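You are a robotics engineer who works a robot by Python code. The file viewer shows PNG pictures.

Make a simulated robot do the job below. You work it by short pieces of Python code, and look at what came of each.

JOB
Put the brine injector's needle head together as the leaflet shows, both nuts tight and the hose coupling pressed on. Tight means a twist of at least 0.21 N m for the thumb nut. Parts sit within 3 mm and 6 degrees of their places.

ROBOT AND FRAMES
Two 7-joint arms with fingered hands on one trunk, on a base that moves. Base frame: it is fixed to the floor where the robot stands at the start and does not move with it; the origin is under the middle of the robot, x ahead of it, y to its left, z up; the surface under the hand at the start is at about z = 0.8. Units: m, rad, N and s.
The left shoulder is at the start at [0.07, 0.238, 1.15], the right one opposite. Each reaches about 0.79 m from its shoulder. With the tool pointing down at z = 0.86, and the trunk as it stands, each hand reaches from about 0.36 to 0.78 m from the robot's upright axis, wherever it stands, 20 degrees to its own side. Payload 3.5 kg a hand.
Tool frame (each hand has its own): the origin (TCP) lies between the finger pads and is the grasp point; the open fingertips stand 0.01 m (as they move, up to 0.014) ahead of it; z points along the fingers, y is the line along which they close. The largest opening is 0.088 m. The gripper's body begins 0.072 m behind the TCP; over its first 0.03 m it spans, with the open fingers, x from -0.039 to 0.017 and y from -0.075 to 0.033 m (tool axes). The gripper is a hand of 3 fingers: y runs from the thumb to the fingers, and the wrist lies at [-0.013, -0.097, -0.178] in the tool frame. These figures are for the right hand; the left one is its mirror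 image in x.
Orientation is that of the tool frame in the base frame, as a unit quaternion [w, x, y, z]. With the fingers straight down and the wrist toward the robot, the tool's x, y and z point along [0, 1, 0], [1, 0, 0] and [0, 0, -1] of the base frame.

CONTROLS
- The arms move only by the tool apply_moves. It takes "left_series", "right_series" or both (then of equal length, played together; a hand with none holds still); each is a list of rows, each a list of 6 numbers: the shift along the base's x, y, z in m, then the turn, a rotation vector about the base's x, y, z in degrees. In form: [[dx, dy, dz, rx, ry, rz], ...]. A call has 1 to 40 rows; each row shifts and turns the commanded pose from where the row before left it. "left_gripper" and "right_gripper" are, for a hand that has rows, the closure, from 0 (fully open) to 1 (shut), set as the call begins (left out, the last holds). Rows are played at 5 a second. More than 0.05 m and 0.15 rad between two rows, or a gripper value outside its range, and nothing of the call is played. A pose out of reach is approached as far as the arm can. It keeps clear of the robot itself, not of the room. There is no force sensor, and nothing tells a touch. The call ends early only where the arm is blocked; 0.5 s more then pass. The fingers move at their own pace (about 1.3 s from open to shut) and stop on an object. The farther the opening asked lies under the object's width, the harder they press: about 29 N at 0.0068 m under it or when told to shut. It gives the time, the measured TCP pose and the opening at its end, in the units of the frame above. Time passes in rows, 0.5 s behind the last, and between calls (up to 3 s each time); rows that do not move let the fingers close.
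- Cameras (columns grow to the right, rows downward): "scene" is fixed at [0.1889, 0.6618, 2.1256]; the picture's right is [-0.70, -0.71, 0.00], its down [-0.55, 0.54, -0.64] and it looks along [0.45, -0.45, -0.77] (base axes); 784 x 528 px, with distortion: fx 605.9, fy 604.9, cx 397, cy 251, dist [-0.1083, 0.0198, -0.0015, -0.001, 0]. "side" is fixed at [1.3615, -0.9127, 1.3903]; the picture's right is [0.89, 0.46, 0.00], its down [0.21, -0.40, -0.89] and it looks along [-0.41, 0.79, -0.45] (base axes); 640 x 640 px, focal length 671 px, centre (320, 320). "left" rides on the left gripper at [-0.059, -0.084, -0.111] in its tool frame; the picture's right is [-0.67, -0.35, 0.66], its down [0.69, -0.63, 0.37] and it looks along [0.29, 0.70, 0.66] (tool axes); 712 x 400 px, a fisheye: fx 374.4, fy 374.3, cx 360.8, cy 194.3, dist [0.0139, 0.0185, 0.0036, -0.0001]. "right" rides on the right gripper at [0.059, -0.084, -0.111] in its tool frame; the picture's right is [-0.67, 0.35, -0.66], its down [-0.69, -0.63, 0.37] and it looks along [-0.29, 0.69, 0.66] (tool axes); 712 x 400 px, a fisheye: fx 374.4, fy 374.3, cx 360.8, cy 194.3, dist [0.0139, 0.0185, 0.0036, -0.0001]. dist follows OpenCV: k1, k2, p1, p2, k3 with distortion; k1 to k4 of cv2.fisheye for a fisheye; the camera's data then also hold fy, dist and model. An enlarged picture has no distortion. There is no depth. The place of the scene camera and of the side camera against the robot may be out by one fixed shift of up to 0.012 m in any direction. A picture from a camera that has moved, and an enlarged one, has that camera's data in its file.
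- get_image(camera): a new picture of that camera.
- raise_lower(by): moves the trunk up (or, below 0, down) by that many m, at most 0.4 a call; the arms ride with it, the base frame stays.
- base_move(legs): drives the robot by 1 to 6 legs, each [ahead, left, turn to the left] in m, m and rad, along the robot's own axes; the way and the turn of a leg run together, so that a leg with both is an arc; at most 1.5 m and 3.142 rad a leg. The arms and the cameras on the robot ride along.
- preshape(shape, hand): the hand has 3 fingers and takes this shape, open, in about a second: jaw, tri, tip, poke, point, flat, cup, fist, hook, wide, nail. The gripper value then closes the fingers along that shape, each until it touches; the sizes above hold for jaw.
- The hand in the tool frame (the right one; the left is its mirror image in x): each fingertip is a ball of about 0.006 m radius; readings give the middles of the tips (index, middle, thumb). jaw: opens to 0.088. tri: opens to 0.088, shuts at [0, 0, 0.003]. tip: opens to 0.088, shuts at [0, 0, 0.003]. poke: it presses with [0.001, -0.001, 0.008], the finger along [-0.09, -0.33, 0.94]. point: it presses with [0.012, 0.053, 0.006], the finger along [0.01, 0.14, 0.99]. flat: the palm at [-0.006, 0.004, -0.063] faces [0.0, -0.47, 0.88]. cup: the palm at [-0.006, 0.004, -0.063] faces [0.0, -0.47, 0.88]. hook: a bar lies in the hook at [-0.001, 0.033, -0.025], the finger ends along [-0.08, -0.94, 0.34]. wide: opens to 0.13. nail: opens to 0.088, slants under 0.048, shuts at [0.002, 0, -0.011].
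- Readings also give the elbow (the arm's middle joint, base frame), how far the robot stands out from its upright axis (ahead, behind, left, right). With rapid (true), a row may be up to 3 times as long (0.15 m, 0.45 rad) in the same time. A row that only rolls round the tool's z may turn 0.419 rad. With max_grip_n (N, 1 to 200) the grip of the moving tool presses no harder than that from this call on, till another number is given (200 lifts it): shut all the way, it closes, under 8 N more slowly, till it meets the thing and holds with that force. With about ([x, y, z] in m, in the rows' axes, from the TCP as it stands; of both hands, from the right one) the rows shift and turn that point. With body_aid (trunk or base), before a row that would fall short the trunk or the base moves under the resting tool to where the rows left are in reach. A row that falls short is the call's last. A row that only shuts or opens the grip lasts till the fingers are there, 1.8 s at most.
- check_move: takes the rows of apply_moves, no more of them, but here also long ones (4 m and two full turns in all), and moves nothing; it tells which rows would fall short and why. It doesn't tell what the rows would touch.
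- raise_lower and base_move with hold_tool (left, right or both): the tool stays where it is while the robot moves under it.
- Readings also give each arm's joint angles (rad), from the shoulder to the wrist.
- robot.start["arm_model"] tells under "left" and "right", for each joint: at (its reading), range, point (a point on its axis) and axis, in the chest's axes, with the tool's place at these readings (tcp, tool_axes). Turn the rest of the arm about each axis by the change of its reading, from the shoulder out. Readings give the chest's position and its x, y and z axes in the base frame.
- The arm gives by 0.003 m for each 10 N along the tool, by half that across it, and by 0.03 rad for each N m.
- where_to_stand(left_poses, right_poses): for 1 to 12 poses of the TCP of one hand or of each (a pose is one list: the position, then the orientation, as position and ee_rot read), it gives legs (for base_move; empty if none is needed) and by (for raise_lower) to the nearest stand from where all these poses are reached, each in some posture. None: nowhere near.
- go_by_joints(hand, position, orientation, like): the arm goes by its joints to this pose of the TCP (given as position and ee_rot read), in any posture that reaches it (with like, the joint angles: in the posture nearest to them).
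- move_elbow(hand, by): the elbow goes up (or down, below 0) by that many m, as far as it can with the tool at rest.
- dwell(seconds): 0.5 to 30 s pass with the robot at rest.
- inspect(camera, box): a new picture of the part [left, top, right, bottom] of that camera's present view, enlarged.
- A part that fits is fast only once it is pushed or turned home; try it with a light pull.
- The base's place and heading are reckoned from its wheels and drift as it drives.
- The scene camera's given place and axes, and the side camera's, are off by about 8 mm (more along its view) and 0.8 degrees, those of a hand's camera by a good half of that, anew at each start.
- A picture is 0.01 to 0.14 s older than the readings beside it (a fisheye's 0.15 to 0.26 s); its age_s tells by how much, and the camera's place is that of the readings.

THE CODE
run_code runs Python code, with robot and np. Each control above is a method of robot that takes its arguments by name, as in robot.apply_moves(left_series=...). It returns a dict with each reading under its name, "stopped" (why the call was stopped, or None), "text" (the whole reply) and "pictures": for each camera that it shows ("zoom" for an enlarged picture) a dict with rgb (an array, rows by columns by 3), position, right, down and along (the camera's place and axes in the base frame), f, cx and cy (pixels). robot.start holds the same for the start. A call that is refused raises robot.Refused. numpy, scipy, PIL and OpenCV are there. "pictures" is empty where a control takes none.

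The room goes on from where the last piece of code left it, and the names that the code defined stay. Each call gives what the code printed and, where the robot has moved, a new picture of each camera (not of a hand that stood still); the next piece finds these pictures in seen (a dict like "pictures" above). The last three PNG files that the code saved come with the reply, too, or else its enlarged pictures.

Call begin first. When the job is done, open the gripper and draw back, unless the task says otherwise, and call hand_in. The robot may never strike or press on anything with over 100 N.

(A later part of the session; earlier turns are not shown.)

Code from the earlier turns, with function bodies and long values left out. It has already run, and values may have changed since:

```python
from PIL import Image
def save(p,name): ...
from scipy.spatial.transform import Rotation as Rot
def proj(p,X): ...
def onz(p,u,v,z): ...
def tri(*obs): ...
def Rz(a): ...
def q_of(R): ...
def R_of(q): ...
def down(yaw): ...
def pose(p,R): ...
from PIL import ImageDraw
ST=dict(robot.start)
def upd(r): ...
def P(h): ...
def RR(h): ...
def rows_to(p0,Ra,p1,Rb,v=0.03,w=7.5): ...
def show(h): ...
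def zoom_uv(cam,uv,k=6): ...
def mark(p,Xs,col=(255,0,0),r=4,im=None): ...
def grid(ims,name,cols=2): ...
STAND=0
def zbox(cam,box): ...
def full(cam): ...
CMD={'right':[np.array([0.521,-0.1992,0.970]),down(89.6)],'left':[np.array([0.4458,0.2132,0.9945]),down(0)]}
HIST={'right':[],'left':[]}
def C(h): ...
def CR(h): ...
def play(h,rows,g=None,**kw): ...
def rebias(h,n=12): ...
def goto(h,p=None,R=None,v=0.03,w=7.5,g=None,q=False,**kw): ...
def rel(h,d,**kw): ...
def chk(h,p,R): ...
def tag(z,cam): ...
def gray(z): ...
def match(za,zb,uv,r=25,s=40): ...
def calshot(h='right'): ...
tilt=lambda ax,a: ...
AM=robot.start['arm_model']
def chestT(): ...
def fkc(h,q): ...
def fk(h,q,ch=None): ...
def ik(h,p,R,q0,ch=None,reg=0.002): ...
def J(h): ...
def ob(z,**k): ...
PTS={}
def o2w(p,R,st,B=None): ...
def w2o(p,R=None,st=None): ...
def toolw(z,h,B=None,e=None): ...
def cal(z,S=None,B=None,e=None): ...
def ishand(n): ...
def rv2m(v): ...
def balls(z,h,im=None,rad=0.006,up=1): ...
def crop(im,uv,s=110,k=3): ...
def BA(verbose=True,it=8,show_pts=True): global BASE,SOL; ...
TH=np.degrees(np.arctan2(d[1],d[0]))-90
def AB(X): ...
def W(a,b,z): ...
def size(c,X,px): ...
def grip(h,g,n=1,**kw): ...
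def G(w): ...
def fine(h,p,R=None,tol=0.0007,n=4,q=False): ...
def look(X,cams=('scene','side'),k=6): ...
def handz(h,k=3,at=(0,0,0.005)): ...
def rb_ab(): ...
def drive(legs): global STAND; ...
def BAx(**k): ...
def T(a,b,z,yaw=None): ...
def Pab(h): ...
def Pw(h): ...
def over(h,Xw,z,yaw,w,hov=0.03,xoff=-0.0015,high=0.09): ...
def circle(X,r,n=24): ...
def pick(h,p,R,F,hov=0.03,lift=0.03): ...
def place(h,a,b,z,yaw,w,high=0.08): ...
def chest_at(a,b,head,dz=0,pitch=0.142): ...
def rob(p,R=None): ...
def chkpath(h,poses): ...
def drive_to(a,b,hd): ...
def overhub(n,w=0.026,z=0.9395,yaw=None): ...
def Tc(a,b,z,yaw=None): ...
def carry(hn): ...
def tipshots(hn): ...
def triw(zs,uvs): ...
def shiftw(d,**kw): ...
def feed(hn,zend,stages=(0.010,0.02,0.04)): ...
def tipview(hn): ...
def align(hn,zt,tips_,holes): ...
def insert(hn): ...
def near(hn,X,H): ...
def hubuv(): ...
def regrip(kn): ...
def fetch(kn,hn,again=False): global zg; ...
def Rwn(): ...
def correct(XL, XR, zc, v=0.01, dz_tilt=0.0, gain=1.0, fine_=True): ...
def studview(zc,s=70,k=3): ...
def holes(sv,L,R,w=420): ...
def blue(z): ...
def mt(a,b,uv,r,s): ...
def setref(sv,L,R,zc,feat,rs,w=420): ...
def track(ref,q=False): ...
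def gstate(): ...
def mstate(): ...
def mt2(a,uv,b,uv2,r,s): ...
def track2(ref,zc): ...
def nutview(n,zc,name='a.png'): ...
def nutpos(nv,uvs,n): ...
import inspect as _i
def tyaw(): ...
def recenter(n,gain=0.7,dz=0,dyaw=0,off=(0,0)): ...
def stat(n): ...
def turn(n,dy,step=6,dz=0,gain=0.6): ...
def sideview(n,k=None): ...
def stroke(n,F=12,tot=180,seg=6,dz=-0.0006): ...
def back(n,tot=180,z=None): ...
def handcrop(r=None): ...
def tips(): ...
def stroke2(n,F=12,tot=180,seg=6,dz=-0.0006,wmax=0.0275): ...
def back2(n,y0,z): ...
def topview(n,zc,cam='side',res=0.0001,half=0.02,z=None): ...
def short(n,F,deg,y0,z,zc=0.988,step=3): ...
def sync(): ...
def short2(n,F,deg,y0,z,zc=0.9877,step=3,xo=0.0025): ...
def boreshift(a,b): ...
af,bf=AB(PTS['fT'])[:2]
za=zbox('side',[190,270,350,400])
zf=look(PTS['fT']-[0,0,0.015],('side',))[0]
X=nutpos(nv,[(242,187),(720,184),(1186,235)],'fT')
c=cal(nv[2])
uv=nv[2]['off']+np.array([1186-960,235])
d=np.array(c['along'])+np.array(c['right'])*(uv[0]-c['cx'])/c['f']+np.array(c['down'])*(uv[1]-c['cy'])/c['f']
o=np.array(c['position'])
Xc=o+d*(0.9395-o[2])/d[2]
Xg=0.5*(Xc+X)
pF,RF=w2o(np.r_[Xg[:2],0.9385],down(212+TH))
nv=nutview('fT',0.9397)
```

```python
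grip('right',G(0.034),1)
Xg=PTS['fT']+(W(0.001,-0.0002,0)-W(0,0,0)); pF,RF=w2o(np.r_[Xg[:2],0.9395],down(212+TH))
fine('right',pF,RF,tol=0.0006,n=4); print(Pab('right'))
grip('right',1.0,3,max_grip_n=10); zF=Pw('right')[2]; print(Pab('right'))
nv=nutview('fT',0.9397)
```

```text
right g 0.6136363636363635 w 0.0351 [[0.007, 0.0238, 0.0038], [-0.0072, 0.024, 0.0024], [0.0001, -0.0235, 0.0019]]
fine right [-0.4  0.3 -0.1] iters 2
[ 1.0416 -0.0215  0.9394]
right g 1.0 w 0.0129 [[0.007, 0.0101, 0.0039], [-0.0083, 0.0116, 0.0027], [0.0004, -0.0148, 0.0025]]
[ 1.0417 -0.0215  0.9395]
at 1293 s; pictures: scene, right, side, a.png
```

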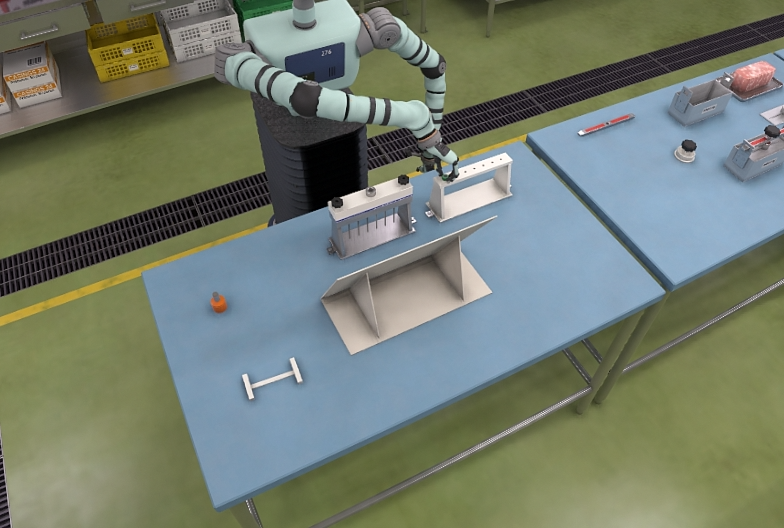

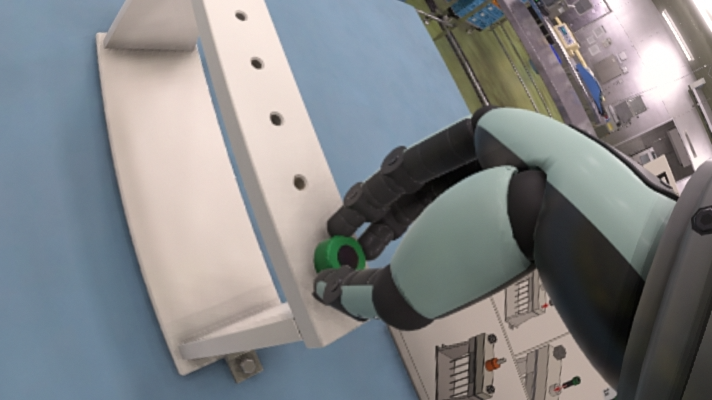

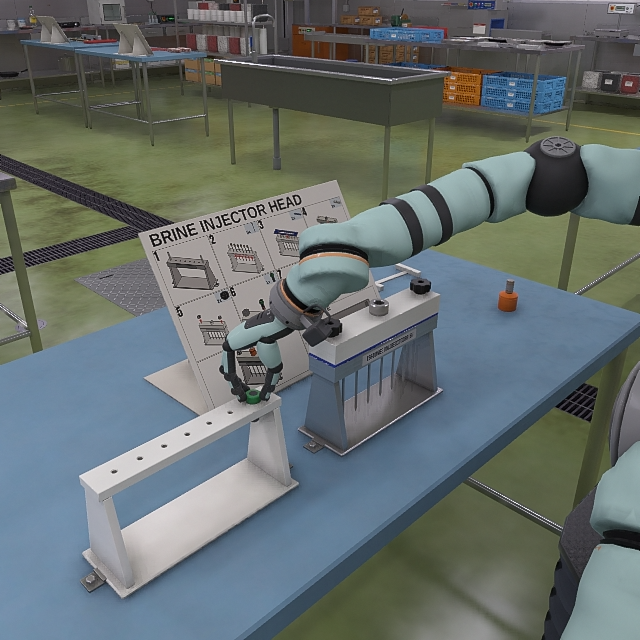

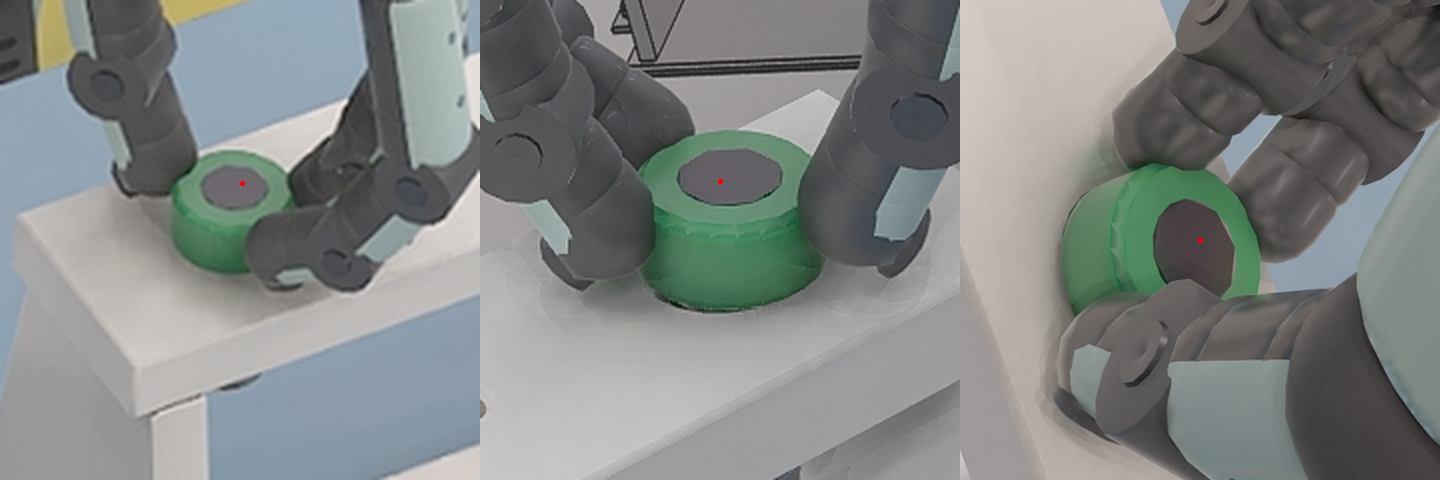

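```python
rel('right',[0,0,0.015],v=0.003,q=True); print(Pab('right'),ST['right_width'],ST['right_fingertips'])
nv=nutview('fT',0.9545)
```

```text
[ 1.0421 -0.0224  0.9558] 0.0117 [[0.007, 0.0101, 0.0039], [-0.0082, 0.0103, 0.003], [0.0004, -0.0148, 0.0025]]
at 1295 s; pictures: scene, right, side, a.png
```

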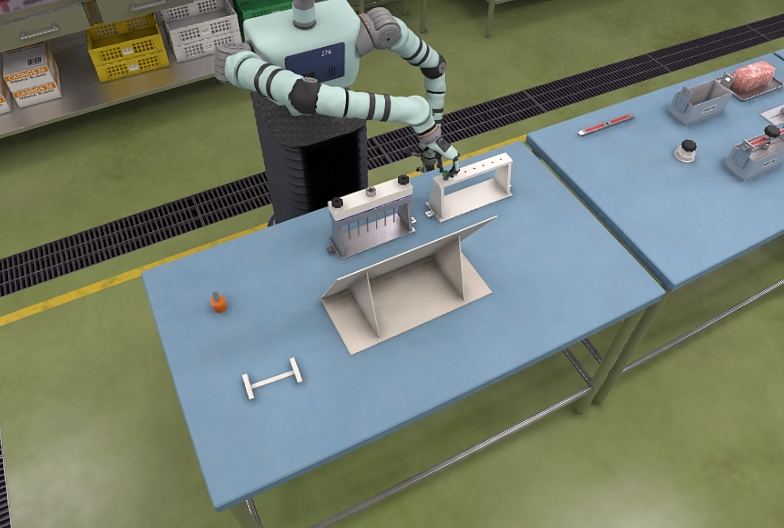

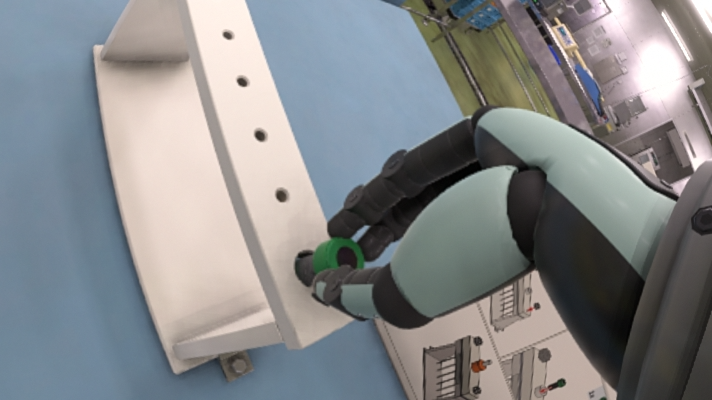

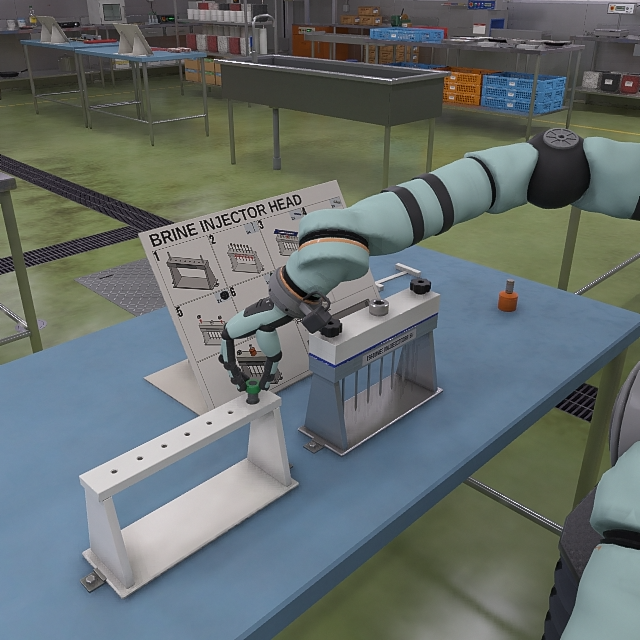

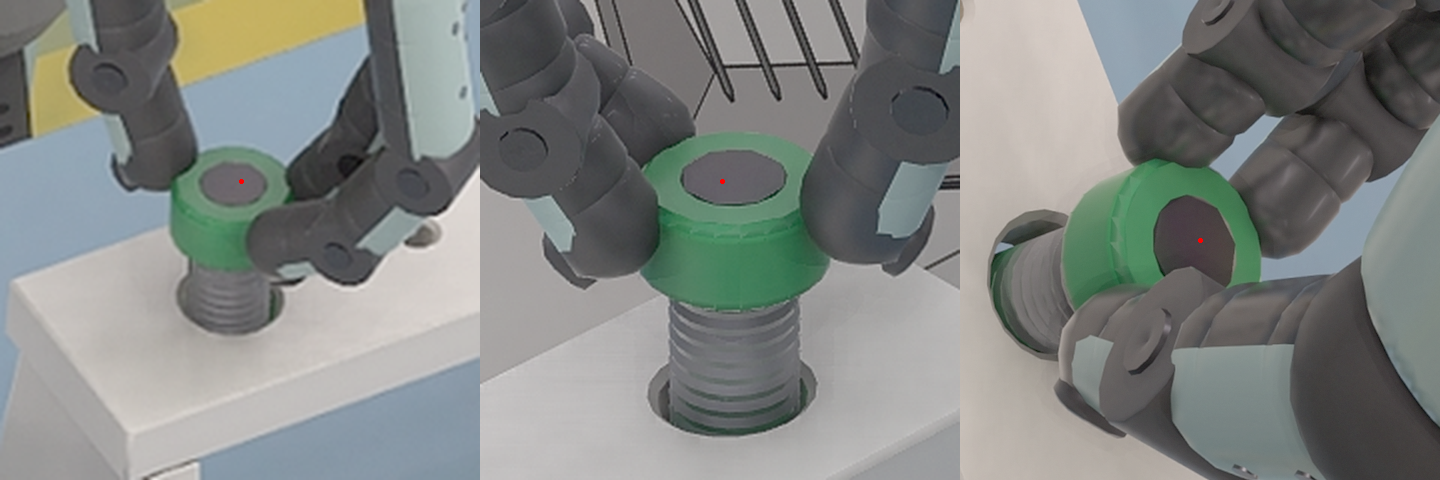

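```python
rel('right',[0,0,0.02],v=0.005,q=True); rel('right',[0,0,0.08],v=0.015,q=True)
ab,bb=AB(PTS['bC'])[:2]
goto('right',*T(ab,bb,1.055,212),v=0.015,q=True)
p,R=T(ab,bb,1.036,212); goto('right',p,R,v=0.008,q=True); fine('right',p,R); stat('bC')
def fview(n,z1,z2,name='a.png'):
    X=np.r_[PTS[n][:2],0.5*(z1+z2)];zs=look(X);zh=handz('right',3,at=(0,0,0.02));ims=[]
    for z,s,k in zip(zs+[zh],(130,173,260),(2,1.5,1)):
        c=cal(z);uv=proj(c,X);z['off']=np.array([int(uv[0])-s,int(uv[1])-s]);z['k']=520/(2*s)
        im=Image.fromarray(np.asarray(z['rgb']).astype('uint8')).crop((*z['off'],*(z['off']+2*s)))
        im=im.point(lambda v:int(255*(v/255)**0.7)).resize((520,520),Image.LANCZOS)
        for zz in (z1,z2,PTS[n][2]):
            u,v=(proj(c,np.r_[PTS[n][:2],zz])-z['off']+0.5)*z['k']-0.5;ImageDraw.Draw(im).ellipse([u-2,v-2,u+2,v+2],fill=(255,0,0))
        ims.append(im)
    grid(ims,name,3);return zs+[zh]
def fpos(nv,uvs,n):
    zz=[];uu=[]
    for j,(z,uv) in enumerate(zip(nv,uvs)):
        if uv is not None: zz.append(z);uu.append(z['off']+(np.array(uv)-[520*j,0]+0.5)/z['k']-0.5)
    X,e=triw(zz,uu);print('rel mm',np.round(AB(X-PTS[n])*1e3,1),e,'in tool',np.round(Rwn().inv().apply(X-Pw('right'))*1e3,1));return X
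nv=fview('bC',1.035,0.995)
```

```text
fine right [0.2 0.9 0.3] iters 3
yaw 212.1 off [-0.1  0.9 49.4] P-C [ 1.6  0.1 -0.5] rot [-0.1  0.1  0.1] w 0.0
at 1308 s; pictures: scene, right, side, a.png
```

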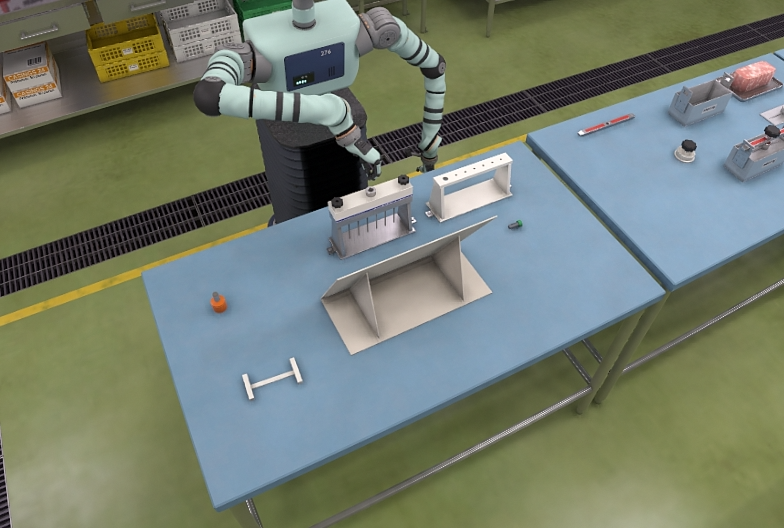

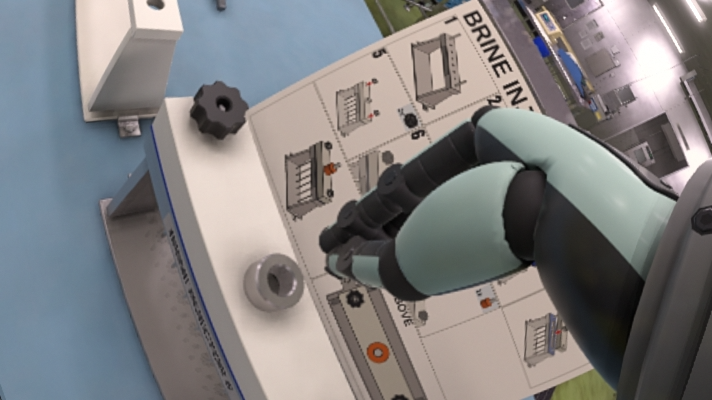

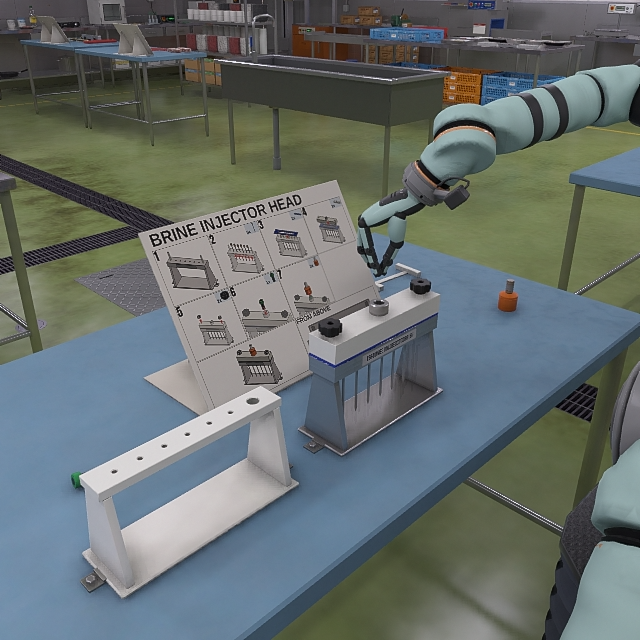

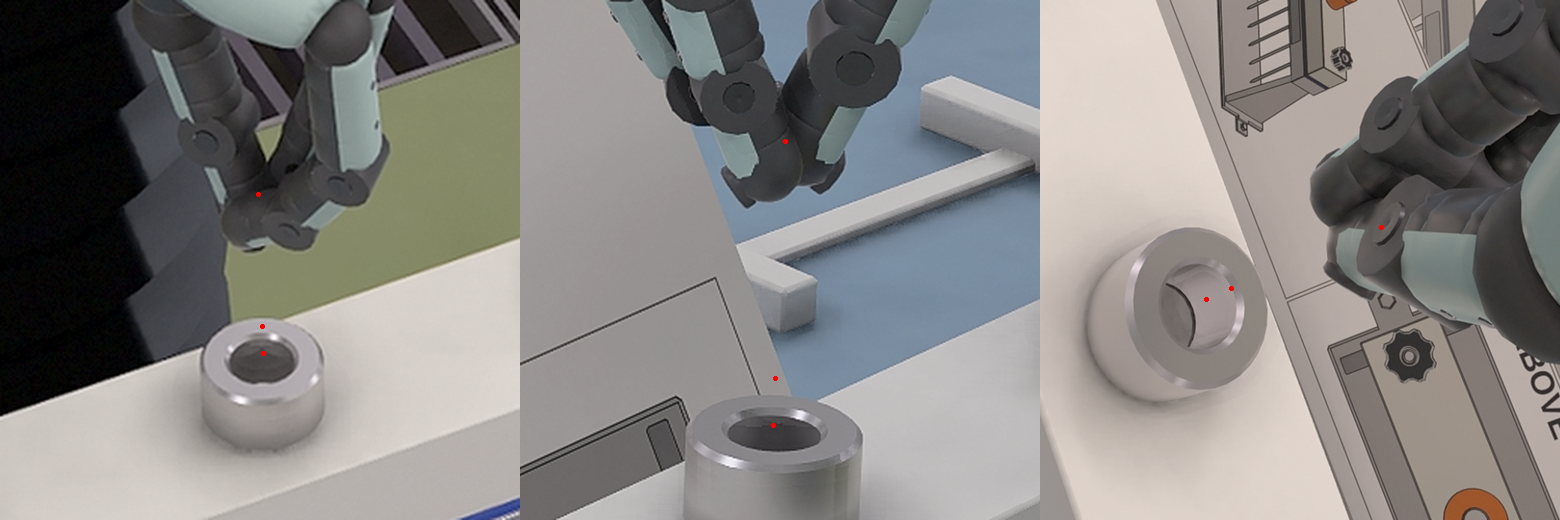

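```python
za=zbox('scene',[486,195,546,255]); zb=zbox('side',[40,440,140,520])
upd(robot.dwell(seconds=2))
zc_=zbox('scene',[486,195,546,255])
tag(za,'scene');tag(zb,'side');tag(zc_,'scene')
print([z['rgb'].shape for z in (za,zb,zc_)])
grid([Image.fromarray(np.asarray(z['rgb']).astype('uint8')) for z in (zc_,zb)],'a.png',2)
print(np.abs(np.asarray(za['rgb']).astype(float)-np.asarray(zc_['rgb'])).mean())
save(za,'b.png')
```

```text
[(527, 784, 3), (640, 640, 3), (527, 784, 3)]
0.8003556261214163
at 1313 s; pictures: scene, side, a.png, b.png
```

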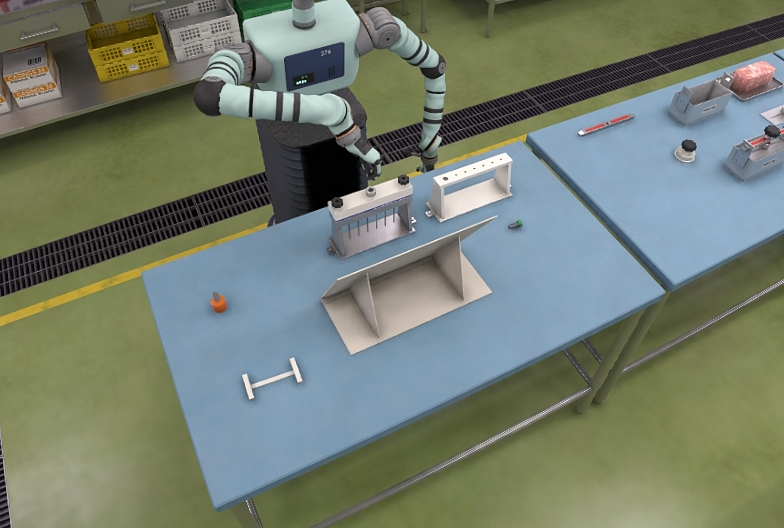

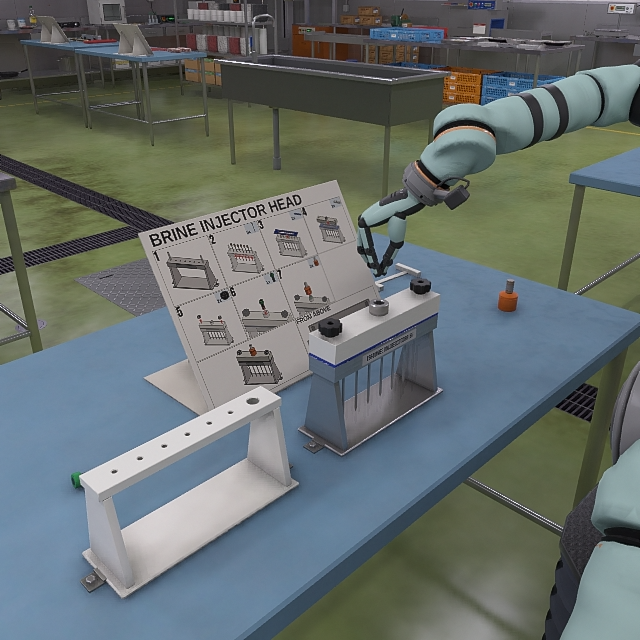

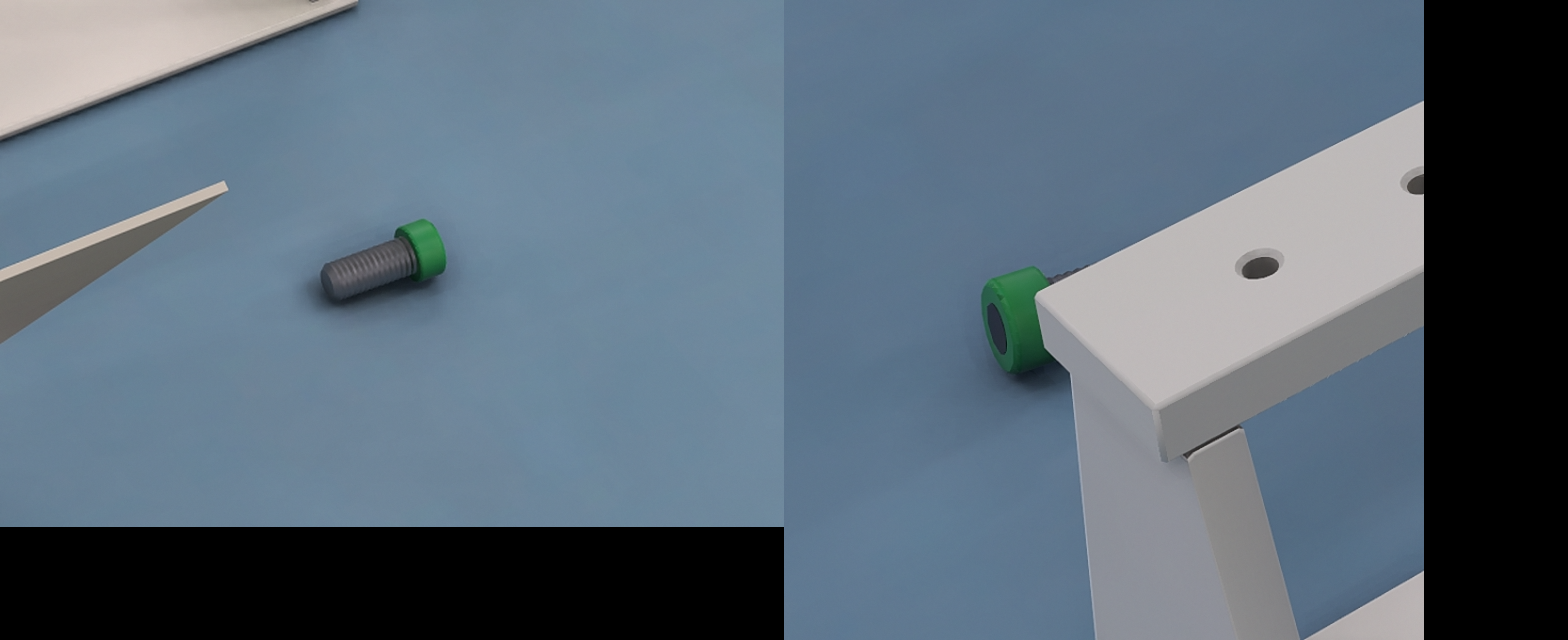

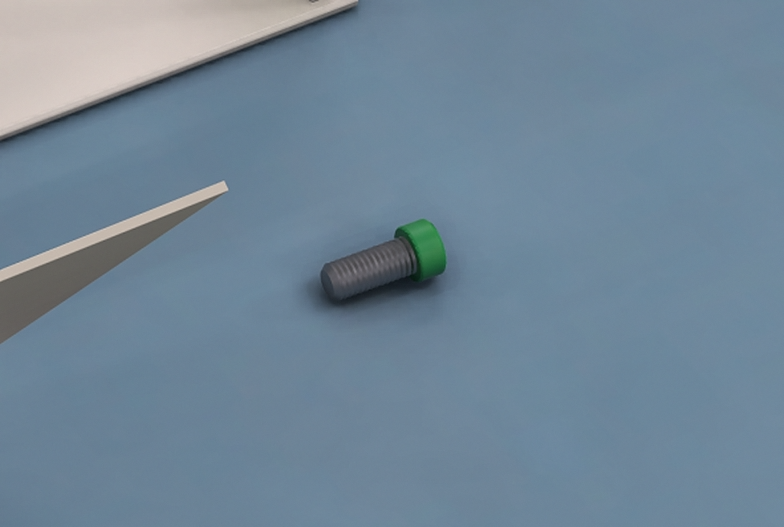

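```python
def onz(z,uv,zz):
    c=cal(z); d=np.array(c['along'])+np.array(c['right'])*(uv[0]-c['cx'])/c['f']+np.array(c['down'])*(uv[1]-c['cy'])/c['f']
    o=np.array(c['position']); return o+d*(zz-o[2])/d[2]
Hc=onz(zc_,(420.5,250),0.8122); Tp=onz(zc_,(331,283),0.8087); Ht=onz(zb,(213,328),0.8126)
print(AB(Hc),AB(Tp),AB(Ht)); u=AB(Tp)-AB(Hc); print(np.linalg.norm(u),np.degrees(np.arctan2(u[1],u[0])))
print({k:np.round(AB(PTS[k]),3).tolist() for k in ('k0','k5','lL','lR')})
sync(); grip('right',0.5,1); rel('right',[0,0,0.04],q=True)
for s in ('tip','nail'):
    upd(robot.preshape(shape=s,hand='right')); print(s,ST['right_fingertips'])
    for w in (0.04,0.02):
        grip('right',G(w),1)
    zs=look(Pw('right')+[0,0,0.02],k=4)
    grid([Image.fromarray(np.asarray(z['rgb']).astype('uint8')) for z in zs],s+'.png',2)
```

```text
[ 0.8815 -0.1912  0.8122] [ 0.8849 -0.1579  0.8087] [ 0.8812 -0.1962  0.8126]
0.033679519883515245 84.20793505445646
{'k0': [1.041, -0.056, 0.943], 'k5': [1.041, -0.211, 0.943], 'lL': [0.705, 0.433, 0.804], 'lR': [0.711, 0.013, 0.804]}
right g 0.5 w 0.0423 [[0.0065, 0.0284, 0.0045], [-0.0064, 0.0287, 0.002], [0.0001, -0.0287, 0.0029]]
tip [[0.0009, 0.046, 0.0027], [-0.0087, -0.0032, -0.0367], [0.0004, -0.0502, 0.0014]]
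right g 0.5454545454545454 w 0.0382 [[0.0, 0.0243, 0.004], [-0.007, -0.0031, -0.0398], [-0.0008, -0.0267, 0.0036]]
right g 0.7727272727272727 w 0.0204 [[-0.0006, 0.0146, 0.0033], [-0.007, -0.0031, -0.0398], [-0.0009, -0.0157, 0.0018]]
nail [[0.0001, 0.0467, 0.003], [-0.0079, -0.0027, -0.0381], [-0.0004, -0.0487, 0.0027]]
right g 0.5454545454545454 w 0.0399 [[0.0014, 0.0262, -0.0099], [-0.008, -0.0027, -0.0399], [0.0001, -0.0269, -0.0114]]
right g 0.7727272727272727 w 0.0201 [[0.0014, 0.0159, -0.0111], [-0.0069, -0.0036, -0.04], [0.0011, -0.0165, -0.0117]]
at 1324 s; pictures: scene, right, side, tip.png, nail.png
```

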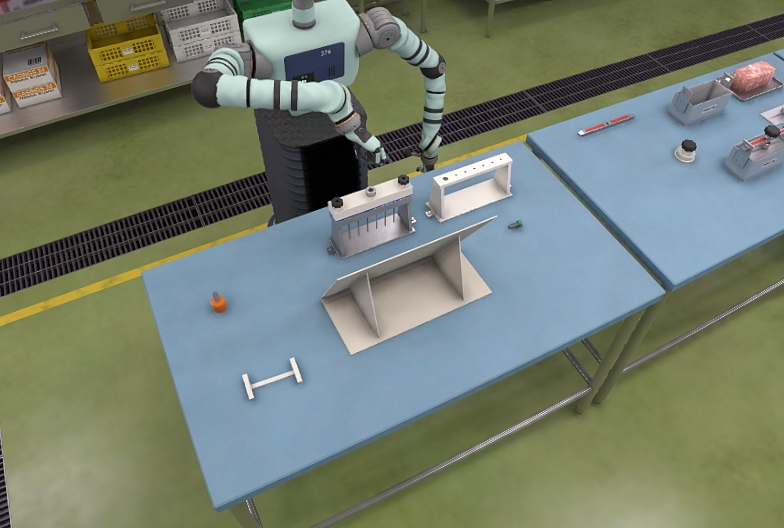

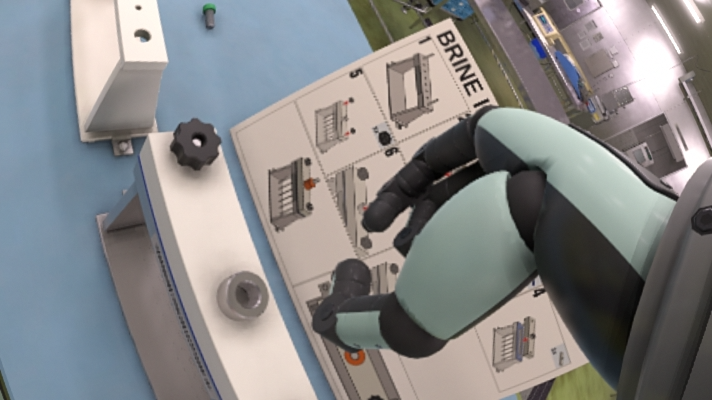

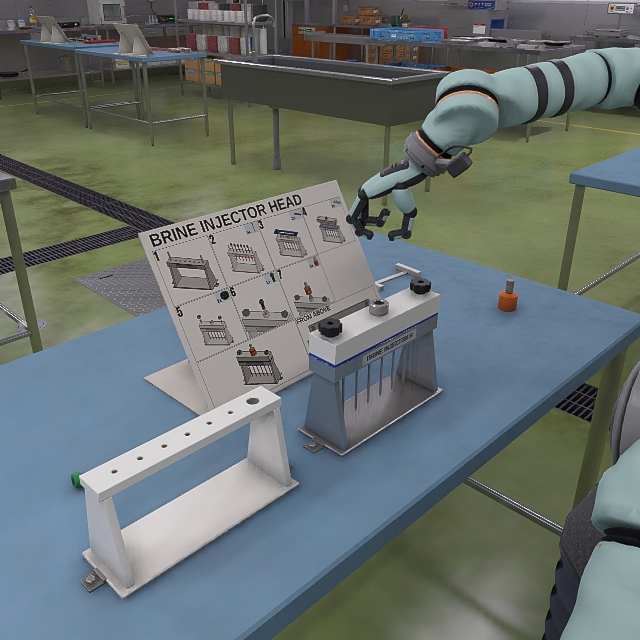

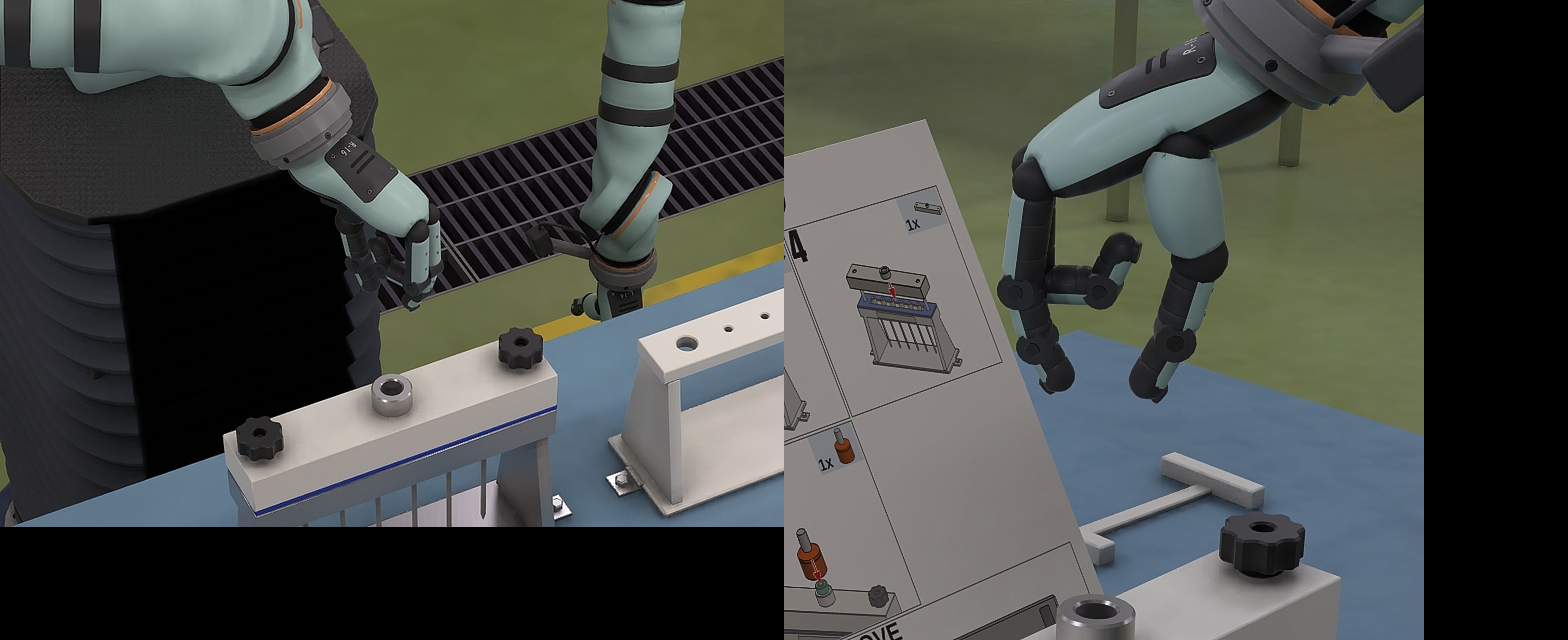

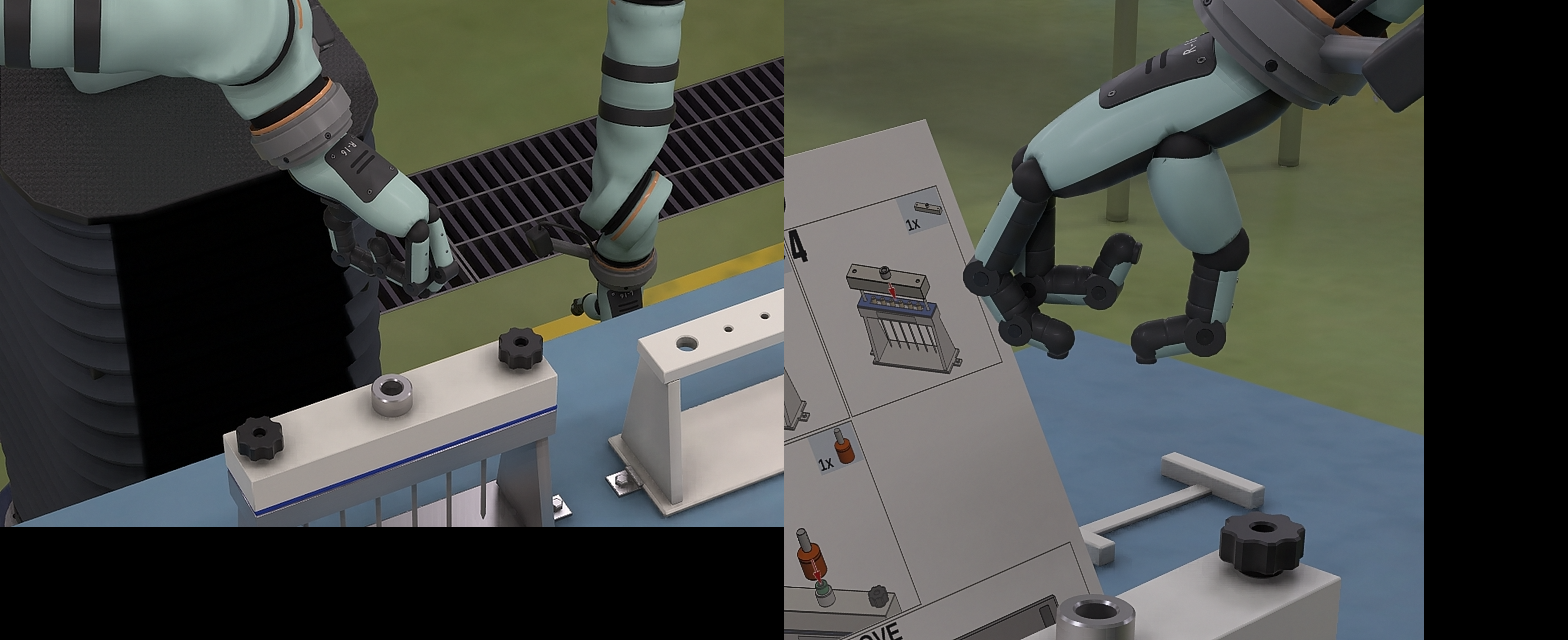

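```python
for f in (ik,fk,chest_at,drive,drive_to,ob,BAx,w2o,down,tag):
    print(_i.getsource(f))
print(Pab('left'),AB(o2w(np.array(ST['left_elbow']))) if True else '',ST['stands out'])
print([ (j['range']) for j in robot.start['arm_model']['right']['joints']] if 'joints' in robot.start['arm_model']['right'] else robot.start['arm_model']['right'])
```

```text
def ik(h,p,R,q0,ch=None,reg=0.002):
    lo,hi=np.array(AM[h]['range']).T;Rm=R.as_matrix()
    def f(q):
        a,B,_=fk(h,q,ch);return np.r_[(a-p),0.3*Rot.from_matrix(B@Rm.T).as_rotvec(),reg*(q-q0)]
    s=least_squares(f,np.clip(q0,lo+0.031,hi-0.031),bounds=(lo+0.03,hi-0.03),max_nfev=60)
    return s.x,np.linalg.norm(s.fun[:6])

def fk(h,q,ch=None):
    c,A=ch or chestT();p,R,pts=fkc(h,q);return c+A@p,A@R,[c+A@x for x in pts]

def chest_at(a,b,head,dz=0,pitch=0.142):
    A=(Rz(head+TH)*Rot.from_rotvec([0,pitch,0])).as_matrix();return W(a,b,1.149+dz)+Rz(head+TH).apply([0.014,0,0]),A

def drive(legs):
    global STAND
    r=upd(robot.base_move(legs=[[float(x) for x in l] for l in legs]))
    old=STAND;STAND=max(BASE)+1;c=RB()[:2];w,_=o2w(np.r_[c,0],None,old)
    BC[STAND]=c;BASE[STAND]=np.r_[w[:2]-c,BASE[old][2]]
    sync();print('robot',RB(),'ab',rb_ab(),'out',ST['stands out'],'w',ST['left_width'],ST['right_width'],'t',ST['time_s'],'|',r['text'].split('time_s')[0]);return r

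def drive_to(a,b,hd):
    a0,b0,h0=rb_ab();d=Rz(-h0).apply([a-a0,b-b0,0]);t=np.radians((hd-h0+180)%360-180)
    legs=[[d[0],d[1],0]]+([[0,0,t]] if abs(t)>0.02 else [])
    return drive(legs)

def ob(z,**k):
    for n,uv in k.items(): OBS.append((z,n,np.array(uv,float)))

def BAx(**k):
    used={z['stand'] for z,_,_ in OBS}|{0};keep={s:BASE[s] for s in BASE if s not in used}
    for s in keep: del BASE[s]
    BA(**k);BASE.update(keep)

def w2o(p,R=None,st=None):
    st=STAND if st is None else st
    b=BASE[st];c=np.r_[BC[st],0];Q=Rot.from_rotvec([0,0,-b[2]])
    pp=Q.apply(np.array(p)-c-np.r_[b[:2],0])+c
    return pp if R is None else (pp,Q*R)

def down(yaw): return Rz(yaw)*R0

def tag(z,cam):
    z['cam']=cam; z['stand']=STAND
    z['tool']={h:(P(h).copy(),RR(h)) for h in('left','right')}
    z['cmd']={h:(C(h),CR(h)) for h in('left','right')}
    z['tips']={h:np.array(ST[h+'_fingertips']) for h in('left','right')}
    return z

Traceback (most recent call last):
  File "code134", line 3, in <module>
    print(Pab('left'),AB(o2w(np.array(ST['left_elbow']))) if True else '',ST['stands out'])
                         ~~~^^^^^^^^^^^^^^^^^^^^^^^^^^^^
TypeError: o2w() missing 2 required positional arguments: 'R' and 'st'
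at 1324 s; pictures: none, as the robot has not moved
```

```python
def sync():
    for h in ('left','right'): CMD[h]=[P(h),RR(h)]; HIST[h]=[]
print(Pab('left'),AB(o2w(np.array(ST['left_elbow']),None,STAND)[0]),ST['stands out'])
print(np.array(AM['right']['range']).round(2).tolist(), J('right'))
def rolled(yaw,roll):   # roll>0: tool +x (camera side) goes up
    return down(yaw+TH)*Rot.from_rotvec([0,-np.radians(roll),0])
for rl in (30,):
    Rr=rolled(180,rl); print('z',AB(Rr.apply([0,0,1])),'x',AB(Rr.apply([1,0,0])))
def segdist_box(A,B,lo,hi):
    t=np.linspace(0,1,30)[:,None]; Q=A+(B-A)*t; return np.linalg.norm(np.maximum(0,np.maximum(lo-Q,Q-hi)),axis=1).min()
RK=(np.array([1.02,-0.25,0.8]),np.array([1.062,0.01,0.9284]))
q0=np.array(J('right'))
p,Rm,pts=fk('right',q0); print([np.round(AB(x),3).tolist() for x in pts])
```

```text
[ 1.4987 -0.2158  0.4567] [ 1.5575 -0.2683  0.9337] [0.587, 0.259, 0.529, 0.408]
[[-1.15, 2.97], [-0.4, 2.57], [-2.57, 2.57], [0.03, 2.51], [-2.86, 2.86], [-2.86, 2.86], [-3.0, 3.0]] [ 1.99   0.908 -1.543  1.733 -1.953  1.105 -2.634]
z [-0.     0.5   -0.866] x [ 0.    -0.866 -0.5  ]
[[1.576, 0.378, 1.145], [1.553, 0.436, 1.169], [1.479, 0.475, 1.203], [1.293, 0.541, 1.281], [1.235, 0.464, 1.28], [1.167, 0.283, 1.255], [1.139, 0.265, 1.211]]
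at 1324 s; pictures: none, as the robot has not moved
```

```python
lo,hi=np.array(AM['right']['range']).T
def ev(ba,bb_,dz,pw,Rw,q0=q0):
    ch=chest_at(ba,bb_,180,dz); q,e=ik('right',pw,Rw,q0,ch); _,_,pts=fk('right',q,ch); pts=[AB(x) for x in pts]
    cl=min(segdist_box(pts[3],pts[5],*RK),segdist_box(pts[5],pts[6],*RK),segdist_box(pts[6],AB(pw+Rw.apply([0,-0.03,-0.1])),*RK))
    return q,e,cl,pts
for ba,bb_,dz in ((1.52,-0.40,0),(1.52,-0.30,0),(1.50,-0.20,0),(1.52,-0.40,0.08),(1.52,-0.5,0),(1.58,-0.4,0)):
    for phi in (0,15,30):
        q,e,cl,pts=ev(ba,bb_,dz,W(0.8815,-0.191,0.8152),rolled(174,phi))
        print(ba,bb_,dz,phi,'err %.4f clear %.3f'%(e,cl),np.round(q,2),'elbow',np.round(pts[3],2),'w5',np.round(pts[5],3))
print('insert')
for ba,bb_ in ((1.52,-0.30),(1.52,-0.2),(1.55,0.0),(1.58,0.19)):
    for yaw in (130,160,190,220):
        q,e,cl,pts=ev(ba,bb_,0,W(1.042,0.213,0.993),rolled(yaw,-58))
        print(ba,bb_,yaw,'err %.4f'%(e),np.round(q,2),'elbow',np.round(pts[3],2),'w5',np.round(pts[5],3))
```

```text
1.52 -0.4 0 0 err 0.0000 clear 0.071 [ 1.44  0.84 -1.64  1.33 -2.49  0.93 -2.06] elbow [ 1.18 -0.03  1.12] w5 [ 0.979 -0.189  0.993]
1.52 -0.4 0 15 err 0.0000 clear 0.074 [ 1.56  0.71 -1.83  1.27 -2.53  1.13 -2.12] elbow [ 1.16 -0.07  1.14] w5 [ 0.974 -0.235  0.99 ]
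1.52 -0.4 0 30 err 0.0000 clear 0.072 [ 1.64  0.53 -2.    1.14 -2.52  1.29 -2.22] elbow [ 1.15 -0.13  1.14] w5 [ 0.97  -0.279  0.976]
1.52 -0.3 0 0 err 0.0000 clear 0.071 [ 1.52  0.6  -1.69  1.23 -2.52  1.04 -1.97] elbow [1.16 0.   1.12] w5 [ 0.979 -0.189  0.993]
1.52 -0.3 0 15 err 0.0000 clear 0.074 [ 1.63  0.44 -1.86  1.1  -2.46  1.21 -2.1 ] elbow [ 1.15 -0.05  1.13] w5 [ 0.974 -0.235  0.99 ]
1.52 -0.3 0 30 err 0.0000 clear 0.071 [ 1.67  0.24 -2.01  0.88 -2.4   1.36 -2.29] elbow [ 1.15 -0.11  1.12] w5 [ 0.97  -0.279  0.976]
1.5 -0.2 0 0 err 0.0000 clear 0.071 [ 1.59  0.36 -1.73  1.12 -2.5   1.14 -1.89] elbow [1.13 0.02 1.12] w5 [ 0.979 -0.188  0.993]
1.5 -0.2 0 15 err 0.0000 clear 0.074 [ 1.68  0.16 -1.89  0.89 -2.37  1.29 -2.1 ] elbow [ 1.14 -0.04  1.12] w5 [ 0.974 -0.235  0.99 ]
1.5 -0.2 0 30 err 0.0002 clear 0.067 [ 1.63 -0.11 -2.    0.46 -2.32  1.44 -2.45] elbow [ 1.17 -0.1   1.09] w5 [ 0.97  -0.278  0.976]
1.52 -0.4 0.08 0 err 0.0000 clear 0.071 [ 1.28  0.7  -1.61  1.11 -2.57  0.8  -2.02] elbow [ 1.18 -0.05  1.14] w5 [ 0.979 -0.189  0.993]
1.52 -0.4 0.08 15 err 0.0000 clear 0.074 [ 1.4   0.56 -1.81  1.03 -2.59  1.   -2.06] elbow [ 1.16 -0.1   1.16] w5 [ 0.974 -0.235  0.99 ]
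1.52 -0.4 0.08 30 err 0.0000 clear 0.072 [ 1.46  0.38 -1.99  0.86 -2.55  1.17 -2.19] elbow [ 1.16 -0.15  1.15] w5 [ 0.97  -0.279  0.976]
1.52 -0.5 0 0 err 0.0000 clear 0.071 [ 1.37  1.02 -1.63  1.3  -2.33  0.75 -2.23] elbow [ 1.21 -0.08  1.13] w5 [ 0.979 -0.189  0.993]
1.52 -0.5 0 15 err 0.0000 clear 0.074 [ 1.48  0.91 -1.78  1.29 -2.52  0.98 -2.21] elbow [ 1.19 -0.11  1.14] w5 [ 0.974 -0.235  0.99 ]
1.52 -0.5 0 30 err 0.0000 clear 0.072 [ 1.57  0.77 -1.96  1.23 -2.6   1.18 -2.25] elbow [ 1.17 -0.15  1.14] w5 [ 0.97  -0.279  0.976]
1.58 -0.4 0 0 err 0.0000 clear 0.071 [ 1.46  0.64 -1.66  0.89 -2.18  0.79 -2.34] elbow [ 1.22 -0.08  1.11] w5 [ 0.979 -0.189  0.993]
1.58 -0.4 0 15 err 0.0000 clear 0.074 [ 1.53  0.51 -1.8   0.79 -2.28  0.97 -2.38] elbow [ 1.21 -0.13  1.11] w5 [ 0.974 -0.235  0.99 ]
1.58 -0.4 0 30 err 0.0001 clear 0.067 [ 1.55  0.31 -1.93  0.57 -2.32  1.13 -2.53] elbow [ 1.21 -0.18  1.09] w5 [ 0.97  -0.279  0.976]
insert
1.52 -0.3 130 err 0.0001 [ 1.59  2.04 -2.06  1.91 -0.93 -0.23 -2.26] elbow [1.46 0.23 1.24] w5 [1.225 0.24  1.077]
1.52 -0.3 160 err 0.0696 [ 2.76  2.54 -2.54  1.73 -1.42  0.92 -2.97] elbow [1.51 0.22 1.1 ] w5 [1.235 0.289 1.124]
1.52 -0.3 190 err 0.1518 [ 0.06  1.25  0.34  1.66 -1.57  1.22 -2.97] elbow [1.44 0.23 1.06] w5 [1.165 0.257 1.123]
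1.52 -0.3 220 err 0.2703 [ 0.21  1.28  0.23  1.76 -1.57  1.39 -2.97] elbow [1.42 0.23 1.06] w5 [1.142 0.205 1.149]
1.52 -0.2 130 err 0.0294 [ 2.31  2.18 -2.54  2.18 -2.83  0.45 -0.82] elbow [1.49 0.33 1.2 ] w5 [1.228 0.255 1.105]
1.52 -0.2 160 err 0.0002 [ 1.55  1.92 -1.99  1.84 -2.46 -0.43 -0.83] elbow [1.43 0.33 1.24] w5 [1.187 0.328 1.076]
1.52 -0.2 190 err 0.0954 [ 0.15  1.2   0.22  1.77 -1.57  1.19 -2.97] elbow [1.43 0.32 1.04] w5 [1.148 0.307 1.111]
1.52 -0.2 220 err 0.2114 [ 0.33  1.24  0.08  1.85 -1.57  1.37 -2.97] elbow [1.39 0.32 1.06] w5 [1.124 0.253 1.141]
1.55 0.0 130 err 0.0712 [ 0.99  1.51 -0.89  2.31 -2.83  1.18 -0.93] elbow [1.36 0.52 1.16] w5 [1.195 0.284 1.134]
1.55 0.0 160 err 0.0001 [ 0.36  1.09 -0.21  2.17 -2.52  0.87 -1.79] elbow [1.41 0.5  1.01] w5 [1.187 0.328 1.077]
1.55 0.0 190 err 0.0001 [ 0.62  1.26 -0.49  1.8  -1.27  0.77 -2.97] elbow [1.37 0.51 1.07] w5 [1.11  0.385 1.077]
1.55 0.0 220 err 0.1098 [ 0.73  1.09 -0.39  1.82 -1.57  1.22 -2.97] elbow [1.33 0.48 1.05] w5 [1.092 0.336 1.116]
1.58 0.19 130 err 0.0005 [ 2.45  0.27 -2.47  2.05 -2.83  1.25  0.54] elbow [1.28 0.33 1.34] w5 [1.225 0.24  1.077]
1.58 0.19 160 err 0.0383 [ 1.14  0.94 -0.99  2.   -2.83  1.   -1.24] elbow [1.28 0.61 1.08] w5 [1.159 0.349 1.098]
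1.58 0.19 190 err 0.0000 [ 1.21  1.   -1.13  1.8  -1.91  0.43 -1.99] elbow [1.28 0.62 1.1 ] w5 [1.11  0.385 1.077]
1.58 0.19 220 err 0.0480 [ 1.09  0.76 -0.75  1.56 -1.57  1.05 -2.97] elbow [1.27 0.57 1.05] w5 [1.058 0.381 1.095]
at 1324 s; pictures: none, as the robot has not moved
```

```python
upd(robot.preshape(shape='tip',hand='right')); sync()
goto('right',*T(1.08,0.23,1.08,185),v=0.02,g=G(0.04),q=True)
drive_to(1.53,-0.36,180)
print(Pab('right'))
zs=look(Pw('right')+[0,0,0.06])
grid([Image.fromarray(np.asarray(z['rgb']).astype('uint8')) for z in zs],'a.png',2)
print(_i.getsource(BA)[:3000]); print({k:PTS[k] for k in ('sA','sB','sC','sD')})
```

```text
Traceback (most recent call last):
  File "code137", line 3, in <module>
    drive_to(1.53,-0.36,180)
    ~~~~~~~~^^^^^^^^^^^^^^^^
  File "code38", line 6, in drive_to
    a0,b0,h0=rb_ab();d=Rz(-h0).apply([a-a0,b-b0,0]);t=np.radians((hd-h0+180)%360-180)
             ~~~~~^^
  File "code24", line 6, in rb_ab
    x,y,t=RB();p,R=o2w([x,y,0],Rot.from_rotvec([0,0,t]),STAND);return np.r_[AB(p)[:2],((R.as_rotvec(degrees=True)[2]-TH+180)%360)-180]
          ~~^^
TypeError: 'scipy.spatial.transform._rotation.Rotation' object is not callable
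at 1327 s; pictures: scene, right, side
```

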